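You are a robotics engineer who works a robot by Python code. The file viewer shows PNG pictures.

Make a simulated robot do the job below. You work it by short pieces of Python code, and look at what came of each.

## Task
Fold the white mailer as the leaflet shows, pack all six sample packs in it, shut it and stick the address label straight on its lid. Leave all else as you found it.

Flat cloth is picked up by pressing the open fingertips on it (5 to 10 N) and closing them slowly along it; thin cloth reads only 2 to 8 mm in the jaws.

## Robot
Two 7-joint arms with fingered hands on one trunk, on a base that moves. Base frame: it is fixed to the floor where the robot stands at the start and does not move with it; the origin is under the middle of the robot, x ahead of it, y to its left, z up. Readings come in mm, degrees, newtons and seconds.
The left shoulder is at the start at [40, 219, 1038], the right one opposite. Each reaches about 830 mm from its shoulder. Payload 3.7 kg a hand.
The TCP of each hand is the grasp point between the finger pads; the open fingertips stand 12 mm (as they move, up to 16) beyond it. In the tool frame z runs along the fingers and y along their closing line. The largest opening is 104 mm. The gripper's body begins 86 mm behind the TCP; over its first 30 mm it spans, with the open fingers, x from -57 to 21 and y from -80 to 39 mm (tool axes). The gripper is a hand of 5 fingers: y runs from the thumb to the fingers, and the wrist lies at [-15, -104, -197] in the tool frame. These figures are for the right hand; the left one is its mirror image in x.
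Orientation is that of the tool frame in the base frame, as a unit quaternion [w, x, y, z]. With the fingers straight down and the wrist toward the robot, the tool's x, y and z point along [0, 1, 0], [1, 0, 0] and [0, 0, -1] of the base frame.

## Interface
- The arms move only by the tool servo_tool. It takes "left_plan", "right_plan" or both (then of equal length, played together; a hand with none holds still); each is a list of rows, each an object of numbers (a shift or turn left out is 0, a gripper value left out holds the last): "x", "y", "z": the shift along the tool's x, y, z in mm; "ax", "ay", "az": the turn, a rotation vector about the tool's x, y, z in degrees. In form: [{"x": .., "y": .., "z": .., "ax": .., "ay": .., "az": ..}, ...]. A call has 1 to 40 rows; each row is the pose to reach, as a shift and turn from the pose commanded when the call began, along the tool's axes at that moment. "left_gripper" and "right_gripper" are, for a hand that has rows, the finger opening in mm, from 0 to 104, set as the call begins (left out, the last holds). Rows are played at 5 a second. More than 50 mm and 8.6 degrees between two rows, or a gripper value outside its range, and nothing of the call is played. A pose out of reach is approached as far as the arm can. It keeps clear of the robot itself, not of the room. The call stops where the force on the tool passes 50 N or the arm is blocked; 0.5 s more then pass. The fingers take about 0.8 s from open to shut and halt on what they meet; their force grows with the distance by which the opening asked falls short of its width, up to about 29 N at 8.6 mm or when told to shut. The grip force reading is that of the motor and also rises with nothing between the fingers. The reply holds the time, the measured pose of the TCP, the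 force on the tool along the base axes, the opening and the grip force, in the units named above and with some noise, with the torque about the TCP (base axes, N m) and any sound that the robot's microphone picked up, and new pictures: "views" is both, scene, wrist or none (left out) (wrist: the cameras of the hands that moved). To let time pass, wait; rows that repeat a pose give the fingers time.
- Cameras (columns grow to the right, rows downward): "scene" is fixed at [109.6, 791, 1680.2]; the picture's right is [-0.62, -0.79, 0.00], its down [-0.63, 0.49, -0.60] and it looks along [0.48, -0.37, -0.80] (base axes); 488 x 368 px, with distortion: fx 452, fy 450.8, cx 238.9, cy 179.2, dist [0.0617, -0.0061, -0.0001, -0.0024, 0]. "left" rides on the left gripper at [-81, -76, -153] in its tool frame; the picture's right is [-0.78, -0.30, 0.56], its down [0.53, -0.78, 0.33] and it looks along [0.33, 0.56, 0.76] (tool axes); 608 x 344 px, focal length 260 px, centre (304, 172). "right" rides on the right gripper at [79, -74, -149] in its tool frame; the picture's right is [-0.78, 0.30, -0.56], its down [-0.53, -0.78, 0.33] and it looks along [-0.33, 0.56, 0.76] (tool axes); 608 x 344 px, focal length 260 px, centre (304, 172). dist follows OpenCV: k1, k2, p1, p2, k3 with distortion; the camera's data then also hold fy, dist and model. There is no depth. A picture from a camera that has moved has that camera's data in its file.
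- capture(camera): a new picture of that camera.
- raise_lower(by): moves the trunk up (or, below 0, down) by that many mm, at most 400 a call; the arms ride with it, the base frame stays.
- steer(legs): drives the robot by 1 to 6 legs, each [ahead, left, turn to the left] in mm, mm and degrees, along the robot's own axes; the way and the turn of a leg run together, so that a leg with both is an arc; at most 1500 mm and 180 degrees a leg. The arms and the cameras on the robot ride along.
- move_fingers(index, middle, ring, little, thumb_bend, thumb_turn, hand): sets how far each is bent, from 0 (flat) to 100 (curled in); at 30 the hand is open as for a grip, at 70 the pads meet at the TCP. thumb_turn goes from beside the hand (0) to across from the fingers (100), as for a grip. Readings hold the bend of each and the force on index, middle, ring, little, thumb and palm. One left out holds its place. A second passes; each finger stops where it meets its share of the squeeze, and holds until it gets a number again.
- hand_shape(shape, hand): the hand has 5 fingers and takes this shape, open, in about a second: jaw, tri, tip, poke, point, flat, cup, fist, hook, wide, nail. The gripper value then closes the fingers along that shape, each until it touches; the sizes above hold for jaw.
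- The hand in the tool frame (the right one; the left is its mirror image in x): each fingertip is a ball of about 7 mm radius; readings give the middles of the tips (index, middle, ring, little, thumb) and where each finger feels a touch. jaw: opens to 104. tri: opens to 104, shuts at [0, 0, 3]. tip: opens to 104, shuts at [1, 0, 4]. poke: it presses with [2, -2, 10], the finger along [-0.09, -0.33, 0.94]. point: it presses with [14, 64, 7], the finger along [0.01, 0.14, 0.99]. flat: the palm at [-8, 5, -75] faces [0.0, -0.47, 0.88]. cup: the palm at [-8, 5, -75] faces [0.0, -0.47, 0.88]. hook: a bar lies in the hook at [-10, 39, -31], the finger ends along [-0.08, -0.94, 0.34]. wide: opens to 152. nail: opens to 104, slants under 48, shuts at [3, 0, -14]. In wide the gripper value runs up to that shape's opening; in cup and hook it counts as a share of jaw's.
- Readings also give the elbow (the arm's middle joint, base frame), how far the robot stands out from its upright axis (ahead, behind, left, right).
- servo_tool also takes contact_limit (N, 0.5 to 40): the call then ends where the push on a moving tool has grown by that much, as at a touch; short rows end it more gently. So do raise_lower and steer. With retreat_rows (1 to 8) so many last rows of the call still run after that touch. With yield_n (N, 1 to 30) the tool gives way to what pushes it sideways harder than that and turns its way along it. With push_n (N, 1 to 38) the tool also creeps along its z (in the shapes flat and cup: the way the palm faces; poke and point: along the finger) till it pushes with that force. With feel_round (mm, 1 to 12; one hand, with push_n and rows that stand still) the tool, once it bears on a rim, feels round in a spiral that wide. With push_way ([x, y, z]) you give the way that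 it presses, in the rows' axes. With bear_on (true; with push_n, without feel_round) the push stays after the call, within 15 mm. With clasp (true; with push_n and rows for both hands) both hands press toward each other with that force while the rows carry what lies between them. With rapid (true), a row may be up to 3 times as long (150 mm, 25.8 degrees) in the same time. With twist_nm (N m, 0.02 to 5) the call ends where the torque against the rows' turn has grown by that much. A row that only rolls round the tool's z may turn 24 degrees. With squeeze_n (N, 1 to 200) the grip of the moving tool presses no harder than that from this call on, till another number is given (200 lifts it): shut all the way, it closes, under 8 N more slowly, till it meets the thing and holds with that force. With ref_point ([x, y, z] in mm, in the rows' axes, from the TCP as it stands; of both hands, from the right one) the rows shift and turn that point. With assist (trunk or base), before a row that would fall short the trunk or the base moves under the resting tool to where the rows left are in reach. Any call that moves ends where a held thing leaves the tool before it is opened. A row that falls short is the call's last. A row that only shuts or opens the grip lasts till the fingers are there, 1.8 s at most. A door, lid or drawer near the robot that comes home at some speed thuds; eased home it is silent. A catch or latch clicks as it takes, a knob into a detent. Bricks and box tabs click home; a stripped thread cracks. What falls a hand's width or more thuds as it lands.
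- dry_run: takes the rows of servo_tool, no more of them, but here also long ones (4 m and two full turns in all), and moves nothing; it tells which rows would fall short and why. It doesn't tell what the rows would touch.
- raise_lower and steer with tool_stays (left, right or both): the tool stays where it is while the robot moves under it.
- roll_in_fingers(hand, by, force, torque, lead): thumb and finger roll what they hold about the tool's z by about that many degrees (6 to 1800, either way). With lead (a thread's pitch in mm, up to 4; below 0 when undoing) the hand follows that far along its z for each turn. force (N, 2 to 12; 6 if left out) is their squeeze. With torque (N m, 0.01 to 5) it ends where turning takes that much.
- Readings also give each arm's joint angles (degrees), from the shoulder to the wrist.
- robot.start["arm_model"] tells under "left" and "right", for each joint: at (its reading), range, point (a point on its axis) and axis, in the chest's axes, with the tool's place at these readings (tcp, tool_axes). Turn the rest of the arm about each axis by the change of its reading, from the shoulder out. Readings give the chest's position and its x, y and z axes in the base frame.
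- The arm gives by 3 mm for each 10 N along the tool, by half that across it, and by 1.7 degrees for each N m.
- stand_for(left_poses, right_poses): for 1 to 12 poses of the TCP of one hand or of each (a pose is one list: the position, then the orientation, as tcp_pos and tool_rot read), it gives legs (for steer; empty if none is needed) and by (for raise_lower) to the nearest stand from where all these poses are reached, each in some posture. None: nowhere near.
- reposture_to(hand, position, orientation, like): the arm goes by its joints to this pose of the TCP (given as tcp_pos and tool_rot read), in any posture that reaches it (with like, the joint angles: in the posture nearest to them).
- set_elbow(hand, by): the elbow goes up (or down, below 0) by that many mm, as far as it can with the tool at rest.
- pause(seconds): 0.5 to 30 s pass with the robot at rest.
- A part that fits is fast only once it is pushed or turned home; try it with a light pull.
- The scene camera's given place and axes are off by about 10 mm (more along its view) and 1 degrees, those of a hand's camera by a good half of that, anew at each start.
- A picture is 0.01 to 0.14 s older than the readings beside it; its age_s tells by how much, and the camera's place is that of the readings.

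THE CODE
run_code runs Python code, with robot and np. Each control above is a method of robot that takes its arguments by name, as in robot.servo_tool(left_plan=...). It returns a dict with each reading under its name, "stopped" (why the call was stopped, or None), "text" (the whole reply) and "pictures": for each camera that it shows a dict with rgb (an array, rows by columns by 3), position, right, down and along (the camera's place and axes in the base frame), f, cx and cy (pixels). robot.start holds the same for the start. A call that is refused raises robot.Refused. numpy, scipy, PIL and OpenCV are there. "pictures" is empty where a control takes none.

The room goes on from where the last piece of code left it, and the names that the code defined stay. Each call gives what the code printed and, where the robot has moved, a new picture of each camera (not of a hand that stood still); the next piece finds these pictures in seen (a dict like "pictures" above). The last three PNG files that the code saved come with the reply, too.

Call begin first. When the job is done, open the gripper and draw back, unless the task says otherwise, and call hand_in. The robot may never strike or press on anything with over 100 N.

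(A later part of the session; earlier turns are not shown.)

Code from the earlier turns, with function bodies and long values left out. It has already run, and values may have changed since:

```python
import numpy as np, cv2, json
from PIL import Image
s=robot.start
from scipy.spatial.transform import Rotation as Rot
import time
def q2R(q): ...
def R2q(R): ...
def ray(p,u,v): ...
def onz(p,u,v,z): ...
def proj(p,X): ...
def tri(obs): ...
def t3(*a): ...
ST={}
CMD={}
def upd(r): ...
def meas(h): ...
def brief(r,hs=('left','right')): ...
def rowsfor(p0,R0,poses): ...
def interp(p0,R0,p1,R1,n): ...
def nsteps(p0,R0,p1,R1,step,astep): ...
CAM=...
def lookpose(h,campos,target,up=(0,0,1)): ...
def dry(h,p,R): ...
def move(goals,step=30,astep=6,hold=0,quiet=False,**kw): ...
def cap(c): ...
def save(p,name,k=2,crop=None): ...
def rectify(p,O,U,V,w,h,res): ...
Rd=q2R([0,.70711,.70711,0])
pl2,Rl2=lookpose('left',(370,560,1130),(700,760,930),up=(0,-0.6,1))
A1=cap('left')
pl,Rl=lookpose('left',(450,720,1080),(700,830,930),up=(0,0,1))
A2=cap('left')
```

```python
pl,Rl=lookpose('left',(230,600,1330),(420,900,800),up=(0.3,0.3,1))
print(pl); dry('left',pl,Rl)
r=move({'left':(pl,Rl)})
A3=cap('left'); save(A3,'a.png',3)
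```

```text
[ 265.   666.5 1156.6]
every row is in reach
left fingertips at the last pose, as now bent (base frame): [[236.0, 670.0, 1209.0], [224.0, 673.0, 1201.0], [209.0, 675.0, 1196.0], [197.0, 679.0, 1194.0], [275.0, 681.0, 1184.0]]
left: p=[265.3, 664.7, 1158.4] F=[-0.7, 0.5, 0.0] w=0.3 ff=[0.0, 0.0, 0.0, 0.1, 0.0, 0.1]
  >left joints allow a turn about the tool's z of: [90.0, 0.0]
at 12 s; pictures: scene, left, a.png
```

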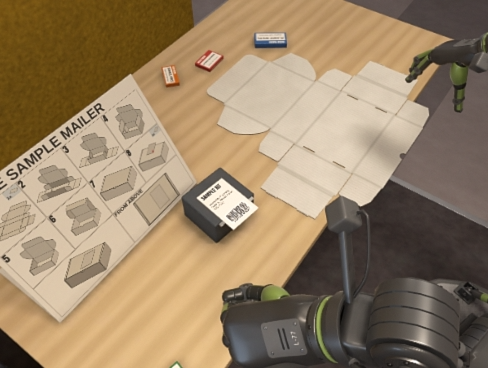

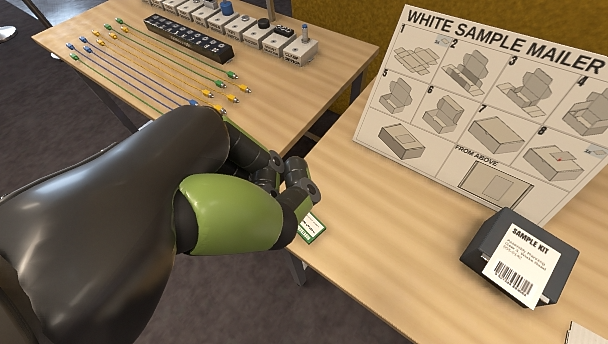

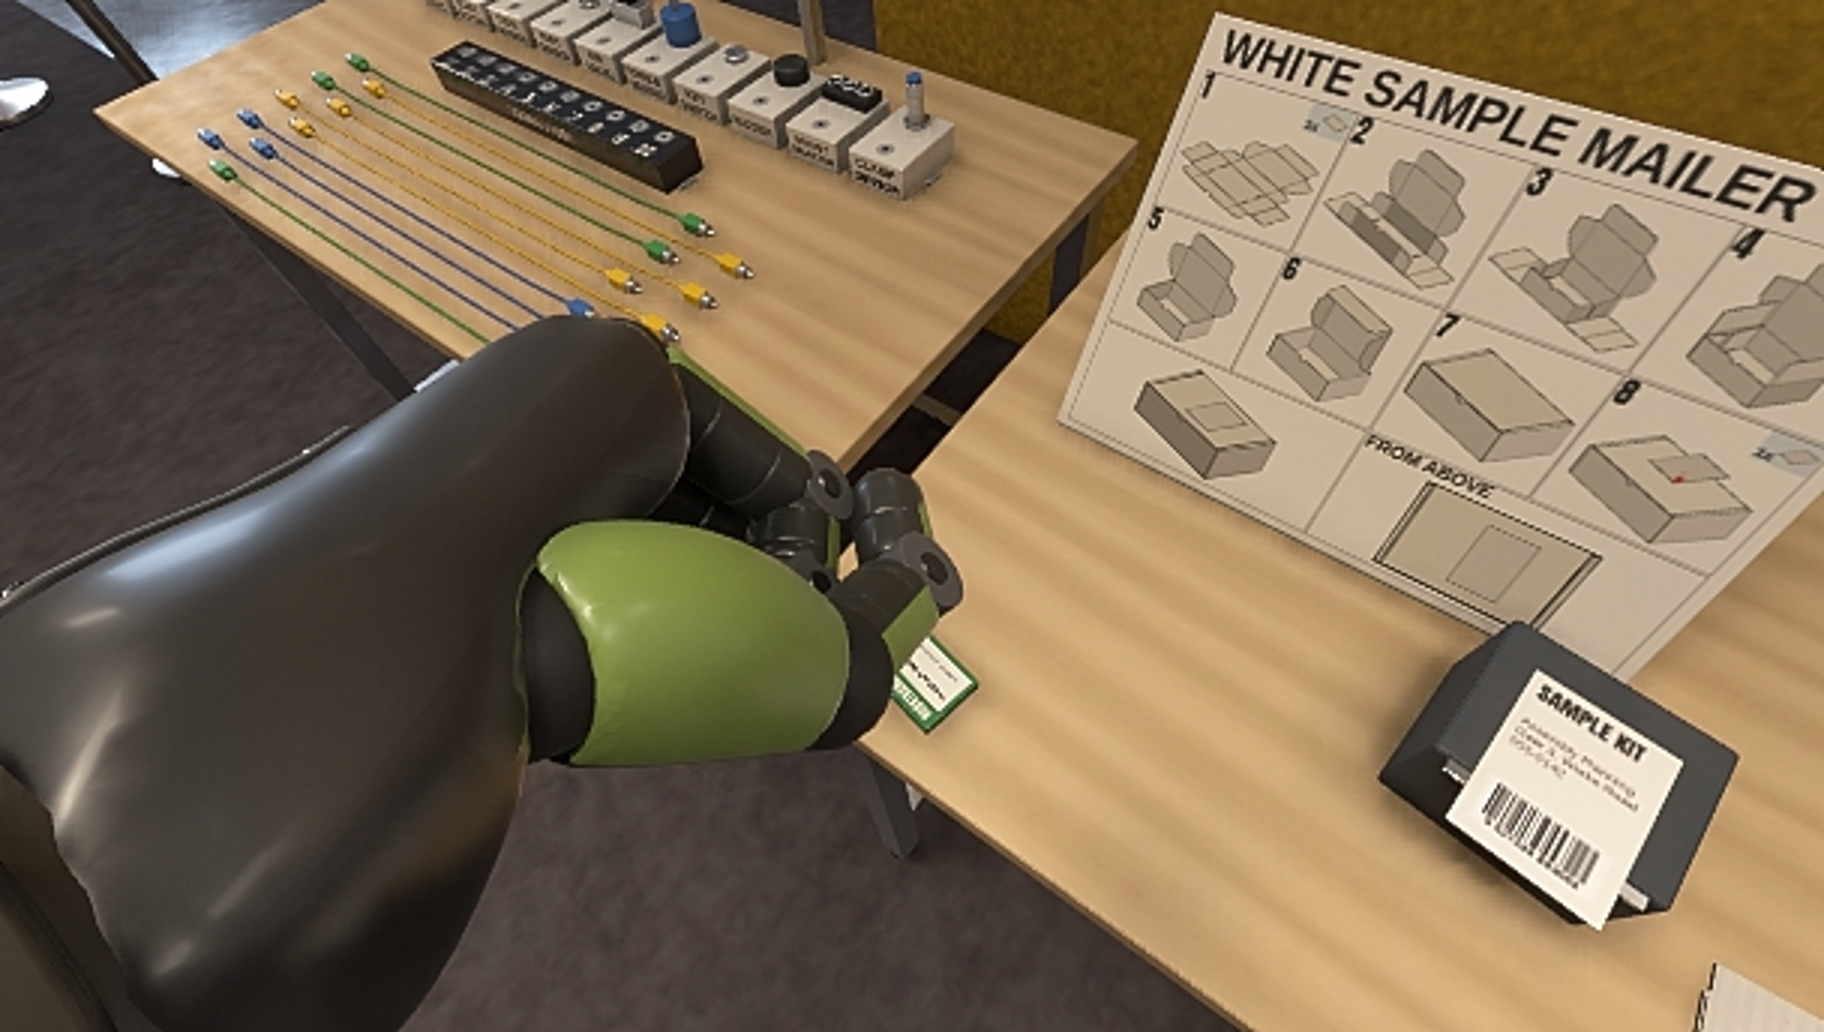

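```python
pl,Rl=lookpose('left',(600,250,1280),(900,700,850),up=(0,0,1))
print(pl); dry('left',pl,Rl)
```

```text
[ 666.6  354.4 1137.2]
every row is in reach
left fingertips at the last pose, as now bent (base frame): [[626.0, 348.0, 1181.0], [616.0, 351.0, 1172.0], [601.0, 354.0, 1165.0], [590.0, 358.0, 1160.0], [669.0, 364.0, 1169.0]]
at 12 s; pictures: scene
```

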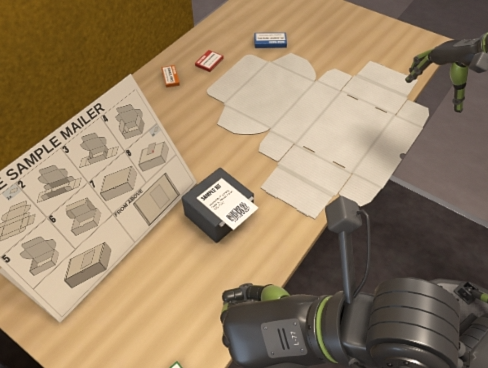

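```python
r=move({'left':(pl,Rl)})
A4=cap('left'); save(A4,'a.png',3)
```

```text
left: p=[663.9, 353.4, 1137.3] F=[-0.5, -0.1, -0.5] w=0.3 ff=[0.1, 0.0, 0.0, 0.0, 0.1, 0.0]
  >left joints allow a turn about the tool's z of: [160.0, -60.0]
at 16 s; pictures: scene, left, a.png
```

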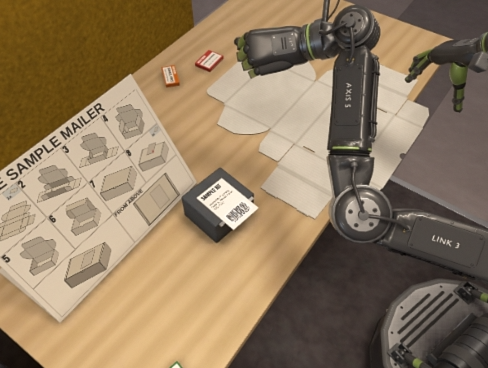

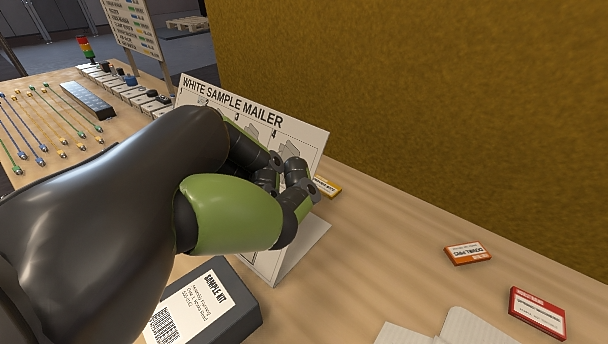

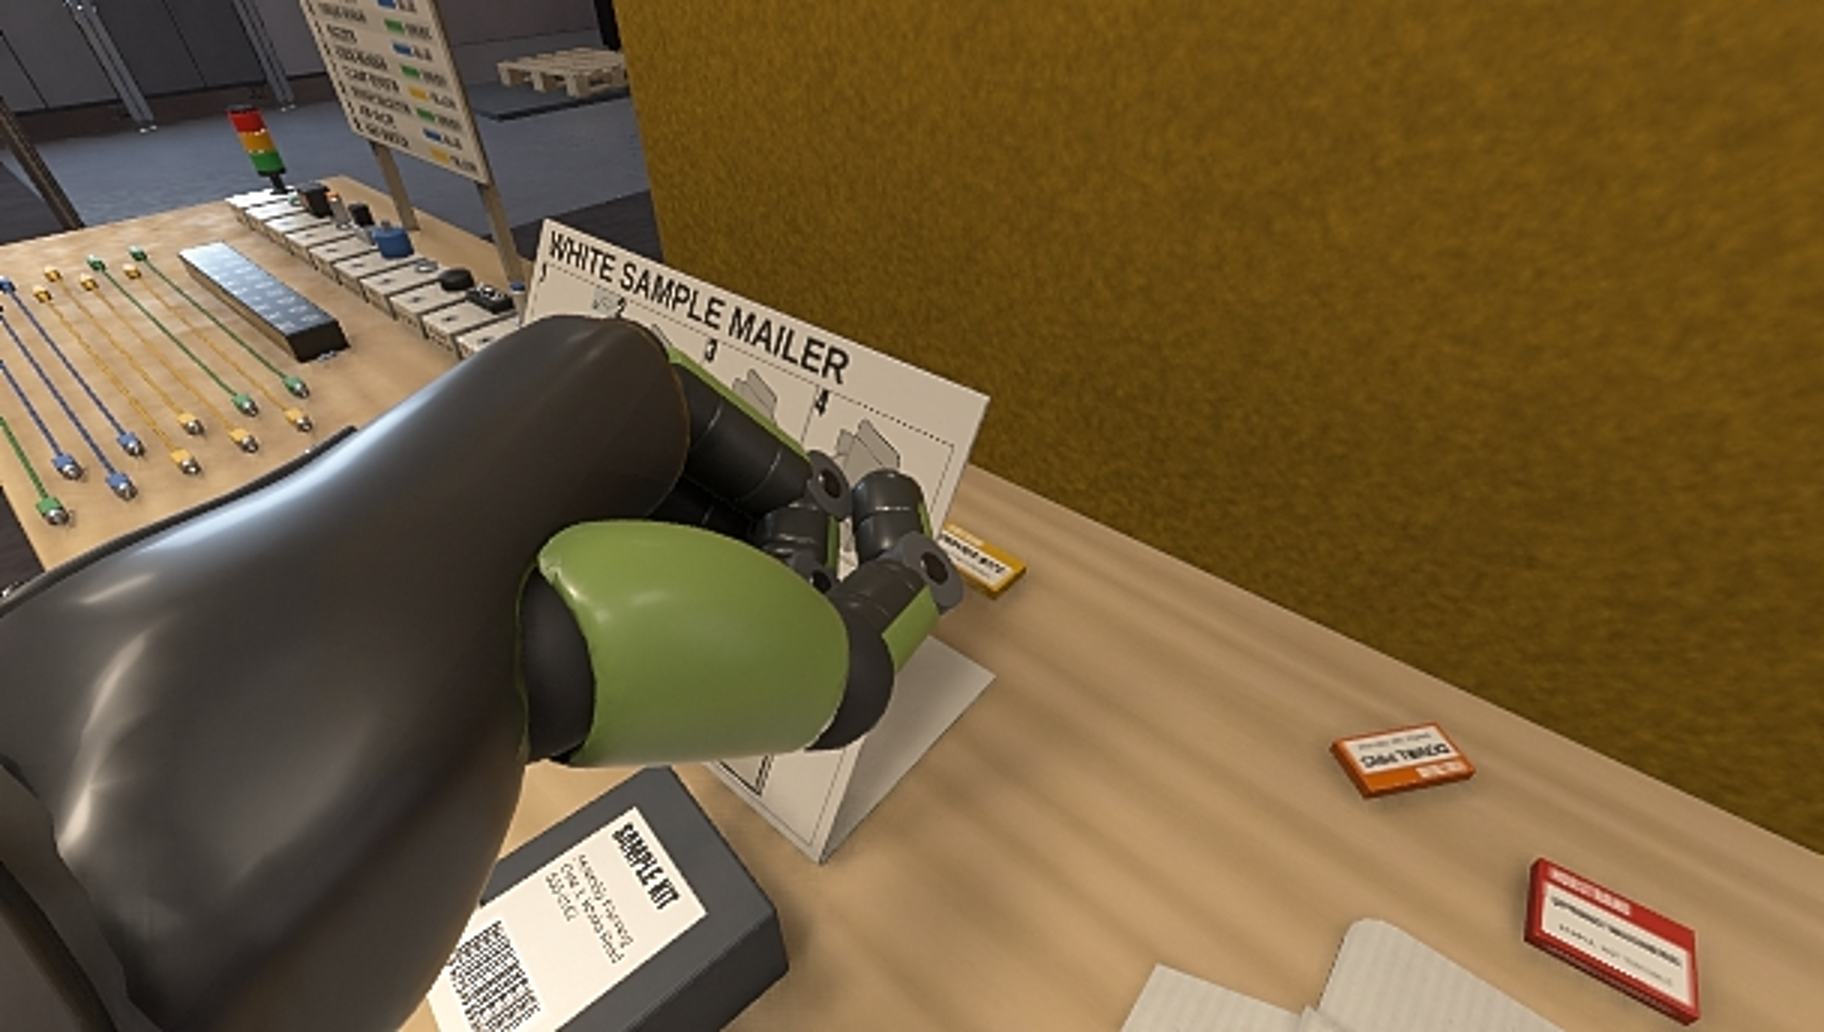

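```python
print('yellow',onz(A4,985/3,560/3,812),'orange',onz(A4,1400/3,755/3,812),'red',onz(A4,1612/3,935/3,812))
print('foot',onz(A4,995/3,678/3,800),onz(A4,822/3,862/3,800))
print('far edge',onz(A4,975/3,466/3,800),onz(A4,1820/3,853/3,800))
for cp,tg,up in[((780,250,1230),(800,900,850),(0,0,1)),((760,260,1200),(800,900,850),(0.4,0,1)),((740,260,1200),(800,900,850),(0.8,0,1))]:
    pl,Rl=lookpose('left',cp,tg,up=up)
    print(pl); dry('left',pl,Rl)
```

```text
yellow [943.8 650.2 812. ] orange [1059.4  329.1  812. ] red [1045.1  193.7  812. ]
foot [873.5 546.3 800. ] [689.2 490.2 800. ]
far edge [1037.8  786.4  800. ] [1227.   139.8  800. ]
[ 781.9  392.9 1106.3]
left hand would fall short: row 1 (row 1: the arm is stretched; short by 35.0 mm and 9.0 degrees; no clear posture reaches the last pose from here; it does with the base 100.0 mm ahead and 0.0 to the left; with assist the robot looks for a place from which the rows are in reach)
left fingertips at the last pose, as now bent (base frame): [[754.0, 362.0, 1146.0], [744.0, 361.0, 1136.0], [729.0, 357.0, 1128.0], [718.0, 356.0, 1123.0], [781.0, 400.0, 1139.0]]
[ 752.8  409.1 1084.1]
left hand would fall short: row 1 (row 1: the arm is stretched; short by 13.0 mm and 3.0 degrees; the last pose is in reach with the trunk moved by 100.0 mm; with assist the robot looks for a place from which the rows are in reach)
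left fingertips at the last pose, as now bent (base frame): [[734.0, 382.0, 1131.0], [721.0, 384.0, 1126.0], [704.0, 384.0, 1124.0], [691.0, 386.0, 1123.0], [765.0, 413.0, 1115.0]]
[ 729.6  413.1 1089.6]
left hand would fall short: row 1 (row 1: the arm is stretched; short by 5.0 mm and 2.0 degrees; the last pose is in reach with the trunk moved by 50.0 mm; with assist the robot looks for a place from which the rows are in reach)
left fingertips at the last pose, as now bent (base frame): [[718.0, 388.0, 1140.0], [705.0, 392.0, 1138.0], [688.0, 395.0, 1140.0], [677.0, 398.0, 1143.0], [749.0, 414.0, 1116.0]]
at 16 s; pictures: scene
```

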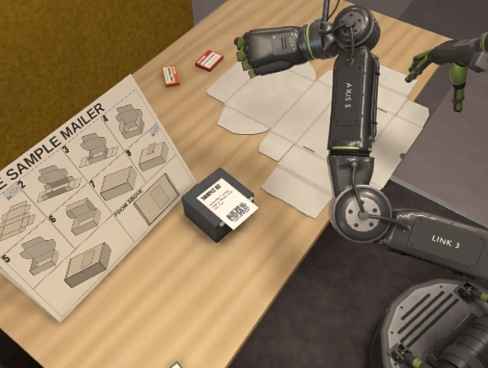

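```python
def sync():
    for h in('left','right'): CMD[h]=meas(h)
r=move({'left':(CMD['left'][0]+[-60,-80,40],None)},quiet=True)
r=upd(robot.steer(legs=[[0,0,16.2],[110,0,0]]));sync();brief(r);print(r['robot x, y, heading'],r['stands out'])
pl,Rl=lookpose('left',(830,300,1250),(780,900,850),up=(0.5,0,1))
print(pl); dry('left',pl,Rl)
```

```text
left: p=[610.0, 462.9, 1178.2] F=[-0.6, 0.5, 1.0] w=0.3 ff=[0.1, 0.1, 0.0, 0.1, 0.1, 0.0]
right: p=[502.3, 188.1, 1037.8] F=[0.3, 0.8, -0.7] w=103.7 ff=[0.1, 0.0, 0.0, 0.0, 0.0, 0.0]
[109.3, 31.7, 16.4] [623.0, 406.0, 449.0, 318.0]
[ 798.2  436.9 1123.6]
left hand would fall short: row 1 (row 1: the arm is stretched; short by 56.0 mm and 8.0 degrees; no clear posture reaches the last pose from here; it does with the base 100.0 mm ahead and 0.0 to the left and the trunk moved by 150.0; with assist the robot looks for a place from which the rows are in reach)
left fingertips at the last pose, as now bent (base frame): [[786.0, 412.0, 1175.0], [773.0, 412.0, 1171.0], [756.0, 411.0, 1171.0], [743.0, 411.0, 1172.0], [813.0, 444.0, 1153.0]]
at 21 s; pictures: scene, right, left
```

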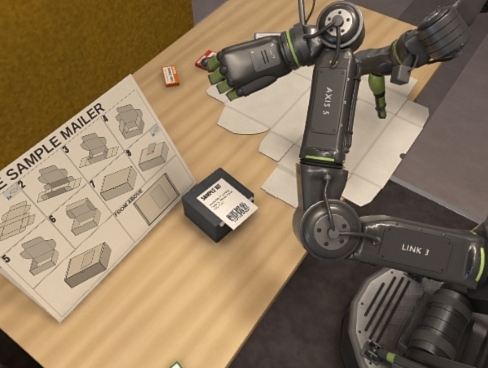

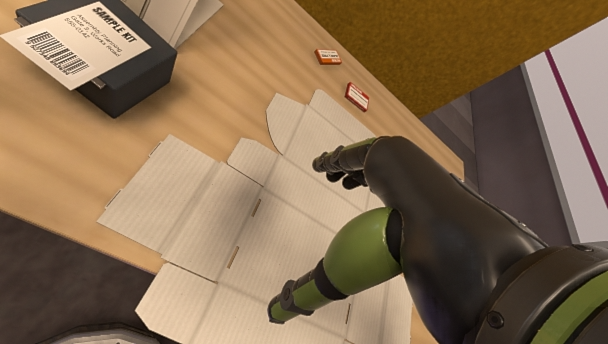

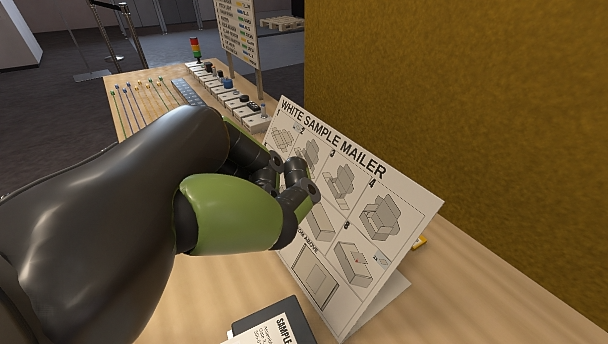

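```python
for cp,tg,up in[((850,150,1120),(1100,700,850),(0,0,1)),((830,200,1150),(1100,700,850),(0.5,0,1)),((830,200,1150),(1100,700,850),(-0.5,0,1))]:
    pr,Rr_=lookpose('right',cp,tg,up=up)
    print(pr,np.round(Rr_,2).tolist()); dry('right',pr,Rr_)
for cp,tg,up in[((800,330,1200),(820,800,800),(0.6,0,1)),((790,330,1150),(900,800,800),(1,0,1))]:
    pl,Rl=lookpose('left',cp,tg,up=up)
    print(pl); dry('left',pl,Rl)
```

```text
[ 912.1  286.4 1011.7] [[-0.74, 0.61, -0.27], [0.24, 0.63, 0.74], [0.62, 0.48, -0.61]]
right hand would fall short: row 1 (row 1: joint 7 at its end (1 is at the shoulder); short by 140.0 mm and 22.0 degrees; no clear posture reaches the last pose from here; it does with the base 200.0 mm ahead and 0.0 to the left; with assist the robot looks for a place from which the rows are in reach)
right fingertips at the last pose, as now bent (base frame): [[942.0, 325.0, 1043.0], [955.0, 322.0, 1032.0], [968.0, 315.0, 1024.0], [983.0, 296.0, 1026.0], [875.0, 249.0, 983.0]]
[ 885.   333.8 1035. ] [[-0.4, 0.88, -0.26], [0.3, 0.4, 0.87], [0.87, 0.26, -0.43]]
right hand would fall short: row 1 (row 1: joint 7 at its end (1 is at the shoulder); short by 94.0 mm and 14.0 degrees; no clear posture reaches the last pose from here; it does with the base 200.0 mm ahead and 0.0 to the left; with assist the robot looks for a place from which the rows are in reach)
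right fingertips at the last pose, as now bent (base frame): [[932.0, 359.0, 1055.0], [940.0, 355.0, 1041.0], [947.0, 347.0, 1028.0], [957.0, 325.0, 1022.0], [832.0, 310.0, 1020.0]]
[ 915.2  318.5 1036.6] [[-0.95, 0.31, -0.09], [0.22, 0.83, 0.51], [0.23, 0.47, -0.85]]
right hand would fall short: row 1 (row 1: joint 7 at its end (1 is at the shoulder); short by 173.0 mm and 26.0 degrees; no clear posture reaches the last pose from here; it does with the base 300.0 mm ahead and 0.0 to the left; with assist the robot looks for a place from which the rows are in reach)
right fingertips at the last pose, as now bent (base frame): [[926.0, 368.0, 1064.0], [943.0, 365.0, 1060.0], [959.0, 359.0, 1059.0], [974.0, 345.0, 1071.0], [896.0, 269.0, 1009.0]]
[ 782.2  455.6 1059.8]
left hand would fall short: row 1 (row 1: the arm is stretched; short by 24.0 mm and 4.0 degrees; the last pose is in reach with the trunk moved by 150.0 mm; with assist the robot looks for a place from which the rows are in reach)
left fingertips at the last pose, as now bent (base frame): [[770.0, 439.0, 1115.0], [757.0, 442.0, 1112.0], [740.0, 444.0, 1113.0], [728.0, 447.0, 1114.0], [800.0, 463.0, 1087.0]]
[ 795.3  469.7 1022.8]
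left hand would fall short: row 1 (row 1: the arm is stretched; short by 15.0 mm and 3.0 degrees; the last pose is in reach with the trunk moved by 100.0 mm; with assist the robot looks for a place from which the rows are in reach)
left fingertips at the last pose, as now bent (base frame): [[784.0, 451.0, 1077.0], [772.0, 458.0, 1076.0], [756.0, 464.0, 1079.0], [746.0, 470.0, 1082.0], [817.0, 469.0, 1048.0]]
at 21 s; pictures: scene
```

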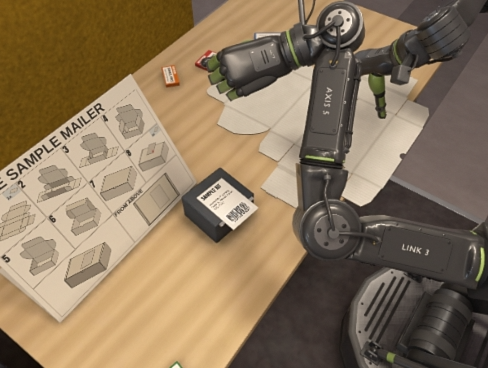

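```python
from scipy.optimize import least_squares
AM=s['arm_model']
def chest(): return np.array(ST['chest position'],float),np.array(ST['chest axes'],float).T
def fk(h,q,ch=None):
    m=AM[h];cp,cR=ch or chest()
    R=np.eye(3);t=np.zeros(3);pts=[]
    for i in range(7):
        a=np.array(m['axis'][i]);a=a/np.linalg.norm(a);p=np.array(m['point'][i])
        pts.append(R@p+t)
        Ri=Rot.from_rotvec(a*np.radians(q[i]-m['at'][i])).as_matrix()
        t=R@(p-Ri@p)+t;R=R@Ri
    tcp=R@np.array(m['tcp'])+t;TR=R@np.array(m['tool_axes']).T
    return cp+cR@tcp,cR@TR,[cp+cR@x for x in pts]
def ik(h,p,R,q0=None,ch=None,marg=3):
    q0=np.array(q0 if q0 is not None else ST[h+'_joint angles'],float)
    rg=np.array(AM[h]['range']);lo=rg[:,0]+marg;hi=rg[:,1]-marg
    q0=np.clip(q0,lo+.01,hi-.01)
    def f(q):
        a,b,_=fk(h,q,ch)
        return np.r_[a-p,np.degrees(Rot.from_matrix(R.T@b).as_rotvec())*4,(q-q0)*0.01]
    r=least_squares(f,q0,bounds=(lo,hi),max_nfev=60)
    return r.x,np.linalg.norm(r.fun[:3]),np.linalg.norm(r.fun[3:6])/4
for h in('left','right'):
    a,b,pts=fk(h,ST[h+'_joint angles']);print(h,a,meas(h)[0],np.degrees(Rot.from_matrix(b.T@meas(h)[1]).magnitude()),pts[3],ST[h+'_elbow'],ST[h+'_joint angles'])
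print(chest())
for h in('left','right'):
    p,R=meas(h);_,_,pts=fk(h,ST[h+'_joint angles'])
    print([np.round(R.T@(x-p)).tolist() for x in pts[4:]])
```

```text
left [ 609.9  460.6 1180.1] [ 610.   462.9 1178.2] 0.2580016961588437 [ 308.2  472.7 1094.2] [305.6, 474.8, 1092.6] [98.0, 31.0, -53.2, 89.7, 20.7, -115.6, 99.3]
right [ 502.4  185.9 1037.9] [ 502.3  188.1 1037.8] 0.08538674541507241 [ 491.2 -133.3 1181.8] [489.3, -130.9, 1183.4] [115.6, 11.7, -80.1, 101.7, -99.5, 99.6, -91.8]
(array([ 107.6,   32.5, 1043. ]), array([[ 1. , -0.3,  0. ],
       [ 0.3,  1. ,  0. ],
       [-0. , -0. ,  1. ]]))
[[191.0, -32.0, -148.0], [13.0, -107.0, -199.0], [13.0, -74.0, -155.0]]
[[-213.0, -90.0, -167.0], [-17.0, -105.0, -197.0], [-17.0, -72.0, -153.0]]
at 21 s; pictures: none, as the robot has not moved
```

```python
TH=np.radians(16.2)
Uv=np.array([np.cos(TH),np.sin(TH),0]);Vv=np.array([-np.sin(TH),np.cos(TH),0]);Zv=np.array([0,0,1.])
def campose(h,p,R):
    c=CAM[h];return dict(position=p+R@c['pos'],right=R@c['right'],down=R@c['down'],along=R@c['along'],f=260.5,cx=304,cy=172)
rng=np.random.default_rng(0)
tg=np.array([Uv*u+Vv*v+Zv*800 for u,v in[(900,700),(1150,700),(1150,350),(900,400)]])
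for h in('left','right'):
    q0=np.array(ST[h+'_joint angles']);best=[]
    rg=np.array(AM[h]['range'])
    def cost(q):
        p,R,pts=fk(h,q);c=campose(h,p,R)
        X=tg-c['position'];dep=X@c['along']
        uv=proj(c,tg)
        if h=='right': uv[:,0]=608-uv[:,0]
        pen=np.maximum(0,340-uv[:,0]).sum()+np.maximum(0,uv[:,0]-600).sum()+np.maximum(0,10-uv[:,1]).sum()+np.maximum(0,uv[:,1]-335).sum()+np.maximum(0,100-dep).sum()*10
        sc=c['position']@Uv-0.46*(c['position'][2]-800)
        pen+=max(0,950-p[2])*5+max(0,p@Vv-170)*5+max(0,950-c['position'][2])*5+max(0,950-pts[3][2])*5
        return -min(sc,830)+pen+0.004*((q-q0)**2).sum()
    from scipy.optimize import minimize
    r=minimize(cost,q0,method='Powell',bounds=list(zip(rg[:,0]+8,rg[:,1]-8)),options=dict(maxfev=3000))
    p,R,pts=fk(h,r.x);c=campose(h,p,R)
    print(h,r.fun,r.x,p,c['position'],c['position']@Uv-0.46*(c['position'][2]-800),proj(c,tg),pts[3])
    globals()['look_'+h]=(p,R,r.x)
```

```text
code14:21: OptimizeWarning: Initial guess is not within the specified bounds
  r=minimize(cost,q0,method='Powell',bounds=list(zip(rg[:,0]+8,rg[:,1]-8)),options=dict(maxfev=3000))
left 13766.816013676242 [ 75.   20.8 -53.1  89.7  20.7  -1.6 108.9] [ 659.4  107.  1221.1] [ 506.2  217.5 1214.1] 356.2707068167276 [[  940.5   151.9]
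 [ 1933.4   214.4]
 [-1652.9   491.3]
 [ 1937.5  -236.8]] [340.9 428.4 976.9]
right -231.14204856071765 [140.3   0.2 -76.4  32.8 -99.5 101.  -91.2] [ 626.9  152.8 1351.1] [ 566.8  153.2 1525.9] 253.13781981967293 [[  8.  335. ]
 [ 18.  244.6]
 [138.4 196.2]
 [130.8 279.2]] [ 393.9  -95.6 1290. ]
at 21 s; pictures: none, as the robot has not moved
```

```python
h='left';q0=np.array(ST[h+'_joint angles']);rg=np.array(AM[h]['range'])
res=[]
t0=time.time()
cp0,cR0=chest()
for dz in(0,):
  for cu in(820,860,900):
    for cv in(-50,50):
      for cz in(1000,1080):
        for roll in(0.3,0.8,1.5):
          for yaw in(-150,0):
            cp=Uv*cu+Vv*cv+Zv*cz
            pl,Rl=lookpose(h,cp,Uv*(900+yaw)+Vv*600+Zv*800,up=Uv*roll+Zv)
            q,e,ea=ik(h,pl,Rl)
            if e<1 and ea<.5: res.append((cu-0.46*(cz-800),cu,cv,cz,roll,yaw,pl,Rl,q))
res.sort(key=lambda x:-x[0])
for x in res[:8]: print(x[:7],x[8])
print(time.time()-t0)
```

```text
(728.0, 820, 50, 1000, 0.3, -150, array([696.4, 421.9, 906.6])) [  81.2   -8.9  -78.    23.6   -1.5 -109.1  119.8]
(728.0, 820, 50, 1000, 0.3, 0, array([738.4, 437.3, 906.6])) [ 80.    0.2 -79.   37.8  -2.2 -99.1 116.3]
(728.0, 820, 50, 1000, 0.8, -150, array([684.6, 419.7, 913.9])) [  85.9   -2.2  -83.4   35.1   13.6 -112.    98.8]
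(728.0, 820, 50, 1000, 0.8, 0, array([727.1, 438.1, 913.1])) [ 83.1   3.8 -77.9  43.    5.8 -99.4  93.3]
(728.0, 820, 50, 1000, 1.5, -150, array([677.4, 419.9, 922.4])) [  87.1   -3.1  -75.1   31.1   11.6 -110.3   77.6]
(728.0, 820, 50, 1000, 1.5, 0, array([720.4, 439.9, 920.6])) [ 86.    2.8 -76.4  38.9  11.4 -97.7  74.9]
(691.2, 820, 50, 1080, 0.3, -150, array([700.8, 410.3, 967.6])) [  88.5   -7.9  -73.7   26.9    2.9 -112.   115.2]
(691.2, 820, 50, 1080, 0.3, 0, array([739.7, 425. , 967.6])) [  86.7    0.6  -73.9   40.     3.3 -102.   110.5]
4.062982797622681
at 21 s; pictures: none, as the robot has not moved
```

```python
TB=np.stack([Uv,Vv,Zv],1)
def W(u,v,z): return TB@np.array([u,v,z],float)
def T(p): return TB.T@np.array(p,float)
def Rz(a): return Rot.from_euler('z',a,degrees=True).as_matrix()
def Rax(ax,a): return Rot.from_rotvec(np.array(ax,float)/np.linalg.norm(ax)*np.radians(a)).as_matrix()
RD=TB@Rd
r=move({'left':(W(520,260,1100),Rz(-20)@RD),'right':(W(520,-60,1080),Rz(20)@RD)})
r=upd(robot.steer(legs=[[0,-115,0]]));sync();brief(r);print(r['robot x, y, heading'],T(list(r['robot x, y, heading'][:2])+[0]))
print(ST['left_joint angles'],ST['right_joint angles'])
```

```text
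left: p=[426.2, 393.6, 1098.3] F=[0.7, -0.3, 0.0] w=0.3 ff=[0.1, 0.0, 0.0, 0.0, 0.0, 0.1]
right: p=[515.2, 84.5, 1081.2] F=[-0.4, 0.2, -0.2] w=103.7 ff=[0.0, 0.0, 0.0, 0.1, 0.0, 0.0]
  >left joints allow a turn about the tool's z of: [100.0, -140.0]
  >right joints allow a turn about the tool's z of: [140.0, -40.0]
left: p=[459.2, 284.1, 1098.7] F=[0.0, -0.1, -0.1] w=0.3 ff=[0.0, 0.0, 0.0, 0.0, 0.0, 0.1]
right: p=[547.0, -25.4, 1081.2] F=[0.0, 0.9, -0.1] w=103.7 ff=[0.1, 0.0, 0.1, 0.0, 0.1, 0.0]
[140.3, -77.3, 16.4] [ 113.2 -113.4    0. ]
[100.5, 59.0, -48.4, 109.5, 92.8, -104.3, 31.1] [114.4, 33.7, -69.9, 111.5, -90.9, 94.9, -120.1]
at 27 s; pictures: scene, right, left
```

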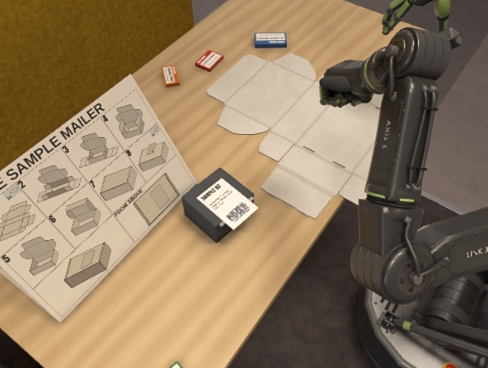

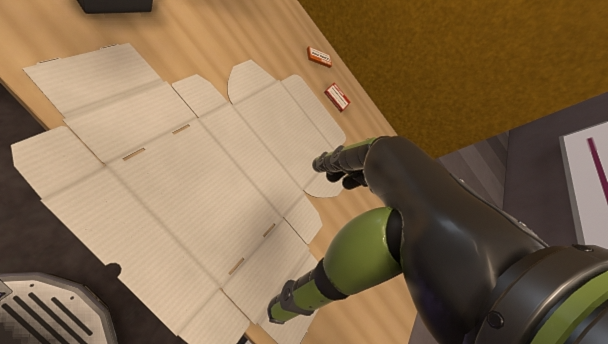

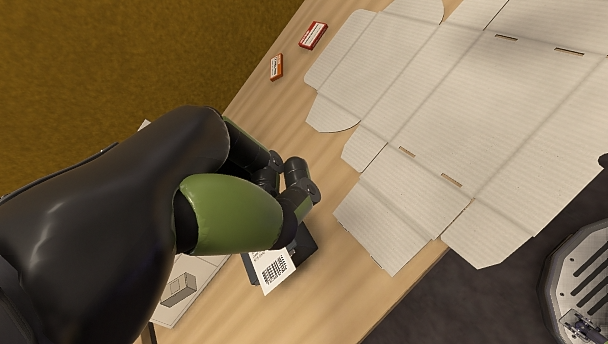

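```python
VIEWS=[]
def shot(h):
    p=cap(h); p['hand']=h; 
    c=CAM[h];M=np.stack([c['right'],c['down'],c['along']],1)
    Cm=np.stack([p['right'],p['down'],p['along']],1)
    R=Cm@np.linalg.inv(M);U_,_,Vt=np.linalg.svd(R);R=U_@Vt
    p['toolR']=R;p['toolp']=p['position']-R@c['pos']
    return p
r=upd(robot.hand_shape(shape='fist',hand='right'))
VIEWS+=[shot('left'),shot('right')]
seq=[{'left':(W(560,160,1000),Rz(-40)@RD),'right':(W(560,-330,1000),Rz(40)@RD)},
     {'left':(W(680,130,1020),Rz(0)@Rax(Vv,10)@RD),'right':(W(680,-350,1020),Rz(0)@Rax(Vv,10)@RD)},
     {'left':(W(520,60,960),Rz(-10)@Rax(Uv,-20)@RD),'right':(W(520,-290,960),Rz(10)@Rax(Uv,20)@RD)},
     {'left':(W(500,120,1130),Rz(-20)@Rax(Uv,-15)@RD),'right':(W(500,-340,1130),Rz(20)@Rax(Uv,15)@RD)}]
for g in seq:
    for h in g:
        print(h,ik(h,*g[h]))
```

```text
left (array([ 82.3,  66.3, -49.8, 107.1,  96.3, -85.5,   1.6]), np.float64(0.0009658161956006601), np.float64(0.00036544099142779194))
right (array([  97. ,   62.1,  -68.2,  111.1,  -83.7,   78.5, -168.3]), np.float64(0.0014113412005337506), np.float64(0.0005453850586195777))
left (array([ 97. ,  39.5, -64.3,  78.2,  72.3, -98.8,  33.9]), np.float64(0.0014264056201026682), np.float64(0.0002752766322442521))
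right (array([ 105.9,   40.4,  -79.3,   78.5,  -99. ,   91.6, -142.9]), np.float64(0.0014117234853357845), np.float64(0.00032419239147847475))
left (array([ 77.2,  66.8, -53.3, 128.7,  83.2, -75.4,  58.1]), np.float64(0.0013353748674881523), np.float64(0.0005115990228271264))
right (array([  95.6,   69.8,  -74.6,  128.7,  -94. ,   67.7, -120.8]), np.float64(0.0013322138025249918), np.float64(0.0004881278788157604))
left (array([ 100.2,   59.5,  -44.3,  105.4,  103.5, -101.5,   38.4]), np.float64(0.00016727071560958148), np.float64(6.47197454922989e-05))
right (array([ 110.6,   61.9,  -58.6,  106. ,  -72.7,   94.8, -141.4]), np.float64(0.0008615725026896065), np.float64(0.000274795240523673))
at 28 s; pictures: scene, right
```

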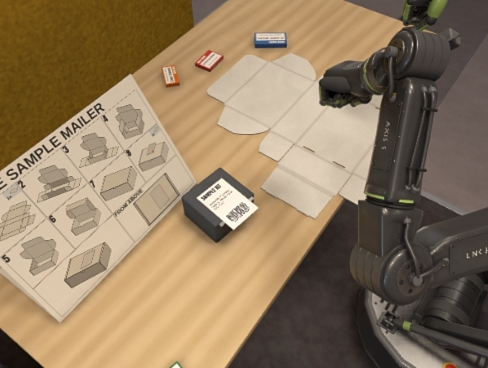

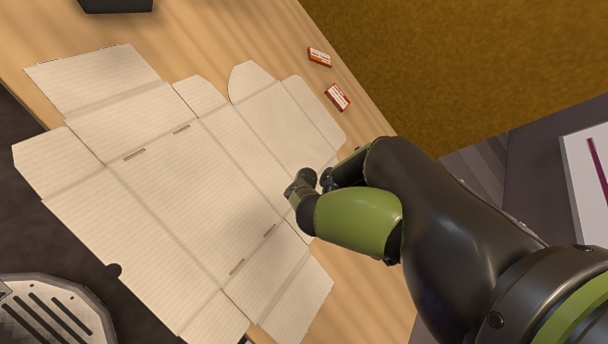

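```python
for g in seq:
    r=move(g,quiet=True)
    if r.get('stopped') : print(r['stopped'])
    print([np.round(np.linalg.norm(meas(h)[0]-g[h][0]),1) for h in g])
    robot.pause(seconds=0.5)
    VIEWS+=[shot('left'),shot('right')]
def top(p,z=802,u0=1000,v0=250,w=730,h=620,res=1.0):
    return rectify(p,W(u0,v0,z),-Vv,-Uv,int(w/res),int(h/res),res)
ims=[top(p,res=1.5) for p in VIEWS]
Image.fromarray(np.vstack([np.hstack(ims[0::2][:4]),np.hstack(ims[1::2][:4])])).save('a.png')
```

```text
[np.float64(1.3), np.float64(0.9)]
[np.float64(1.4), np.float64(0.7)]
[np.float64(2.3), np.float64(1.7)]
[np.float64(3.9), np.float64(1.5)]
at 39 s; pictures: scene, right, left, a.png
```

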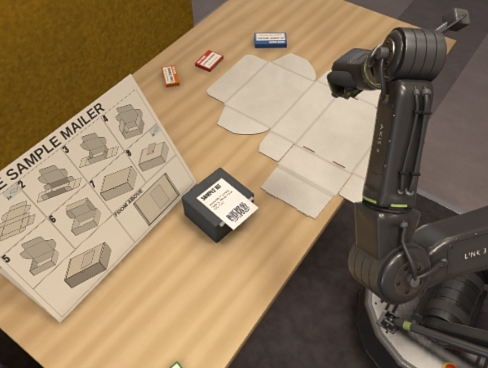

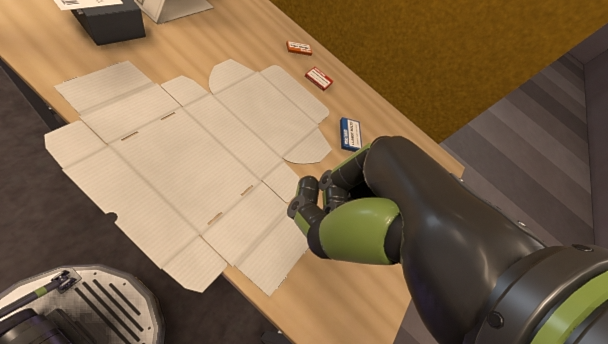

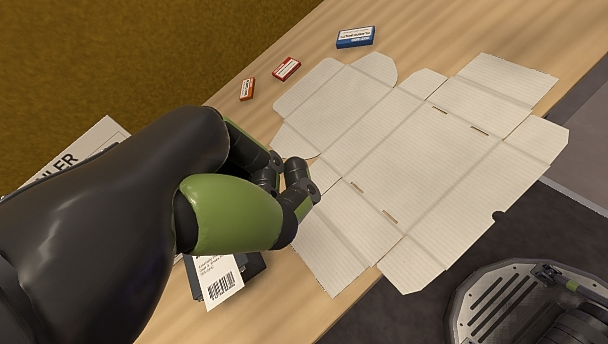

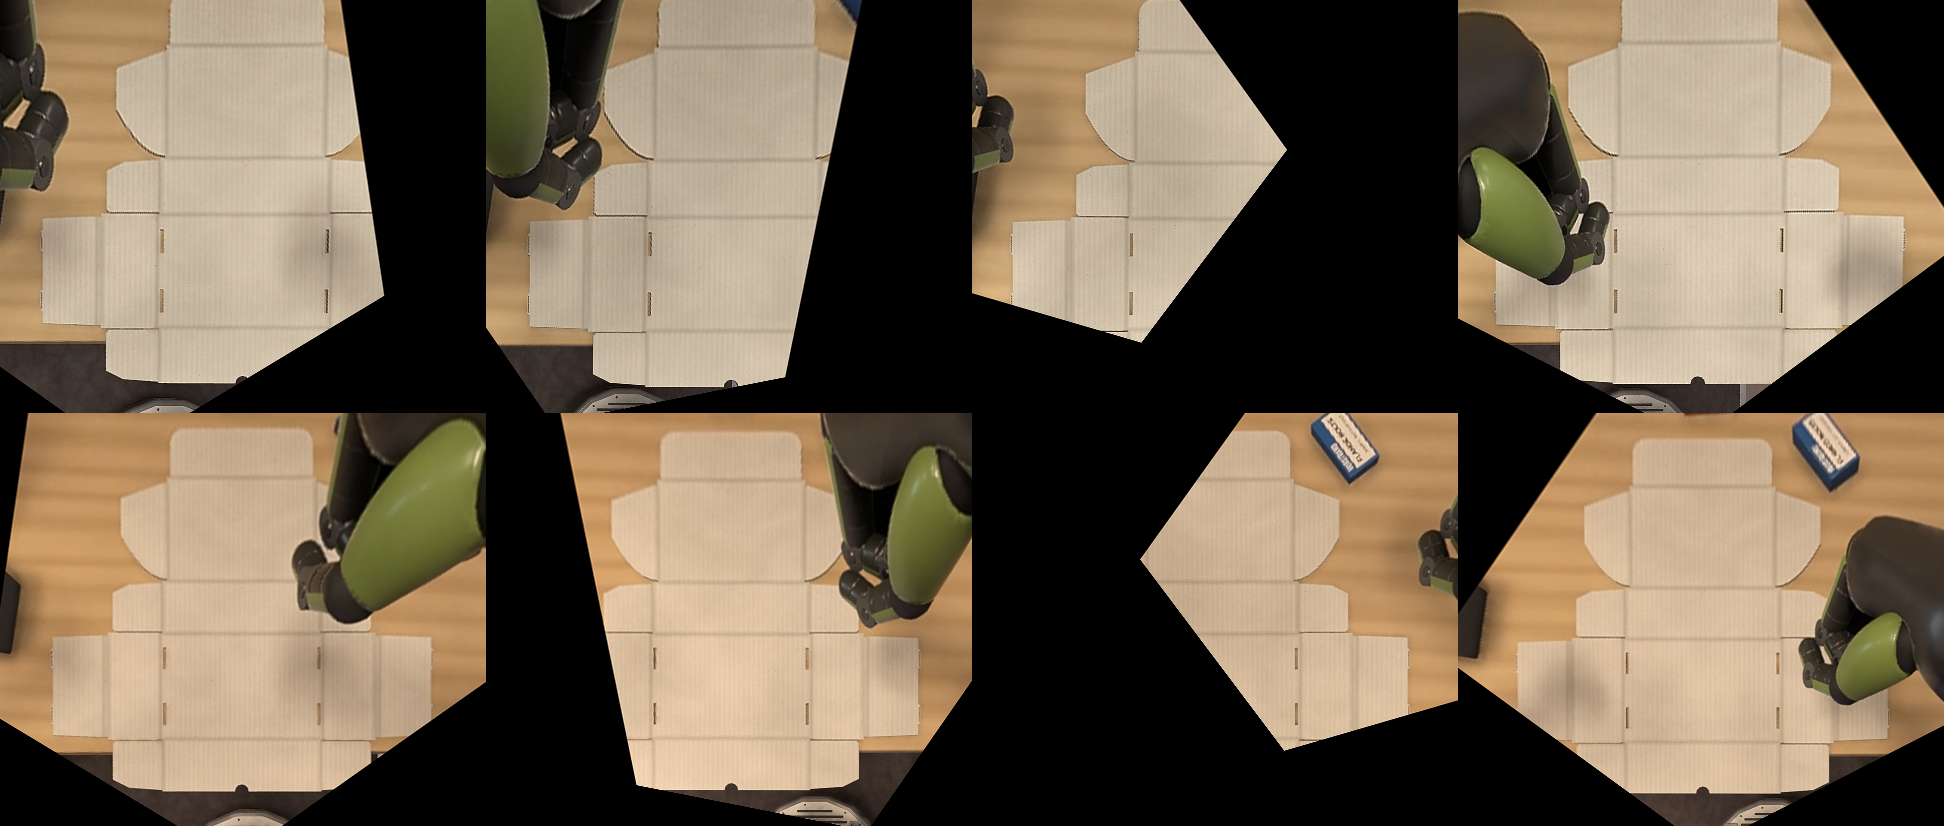

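```python
ref=top(VIEWS[8],res=0.5,u0=1030,h=650)
Image.fromarray(ref).save('a.png')
```

```text
at 39 s; pictures: a.png
```

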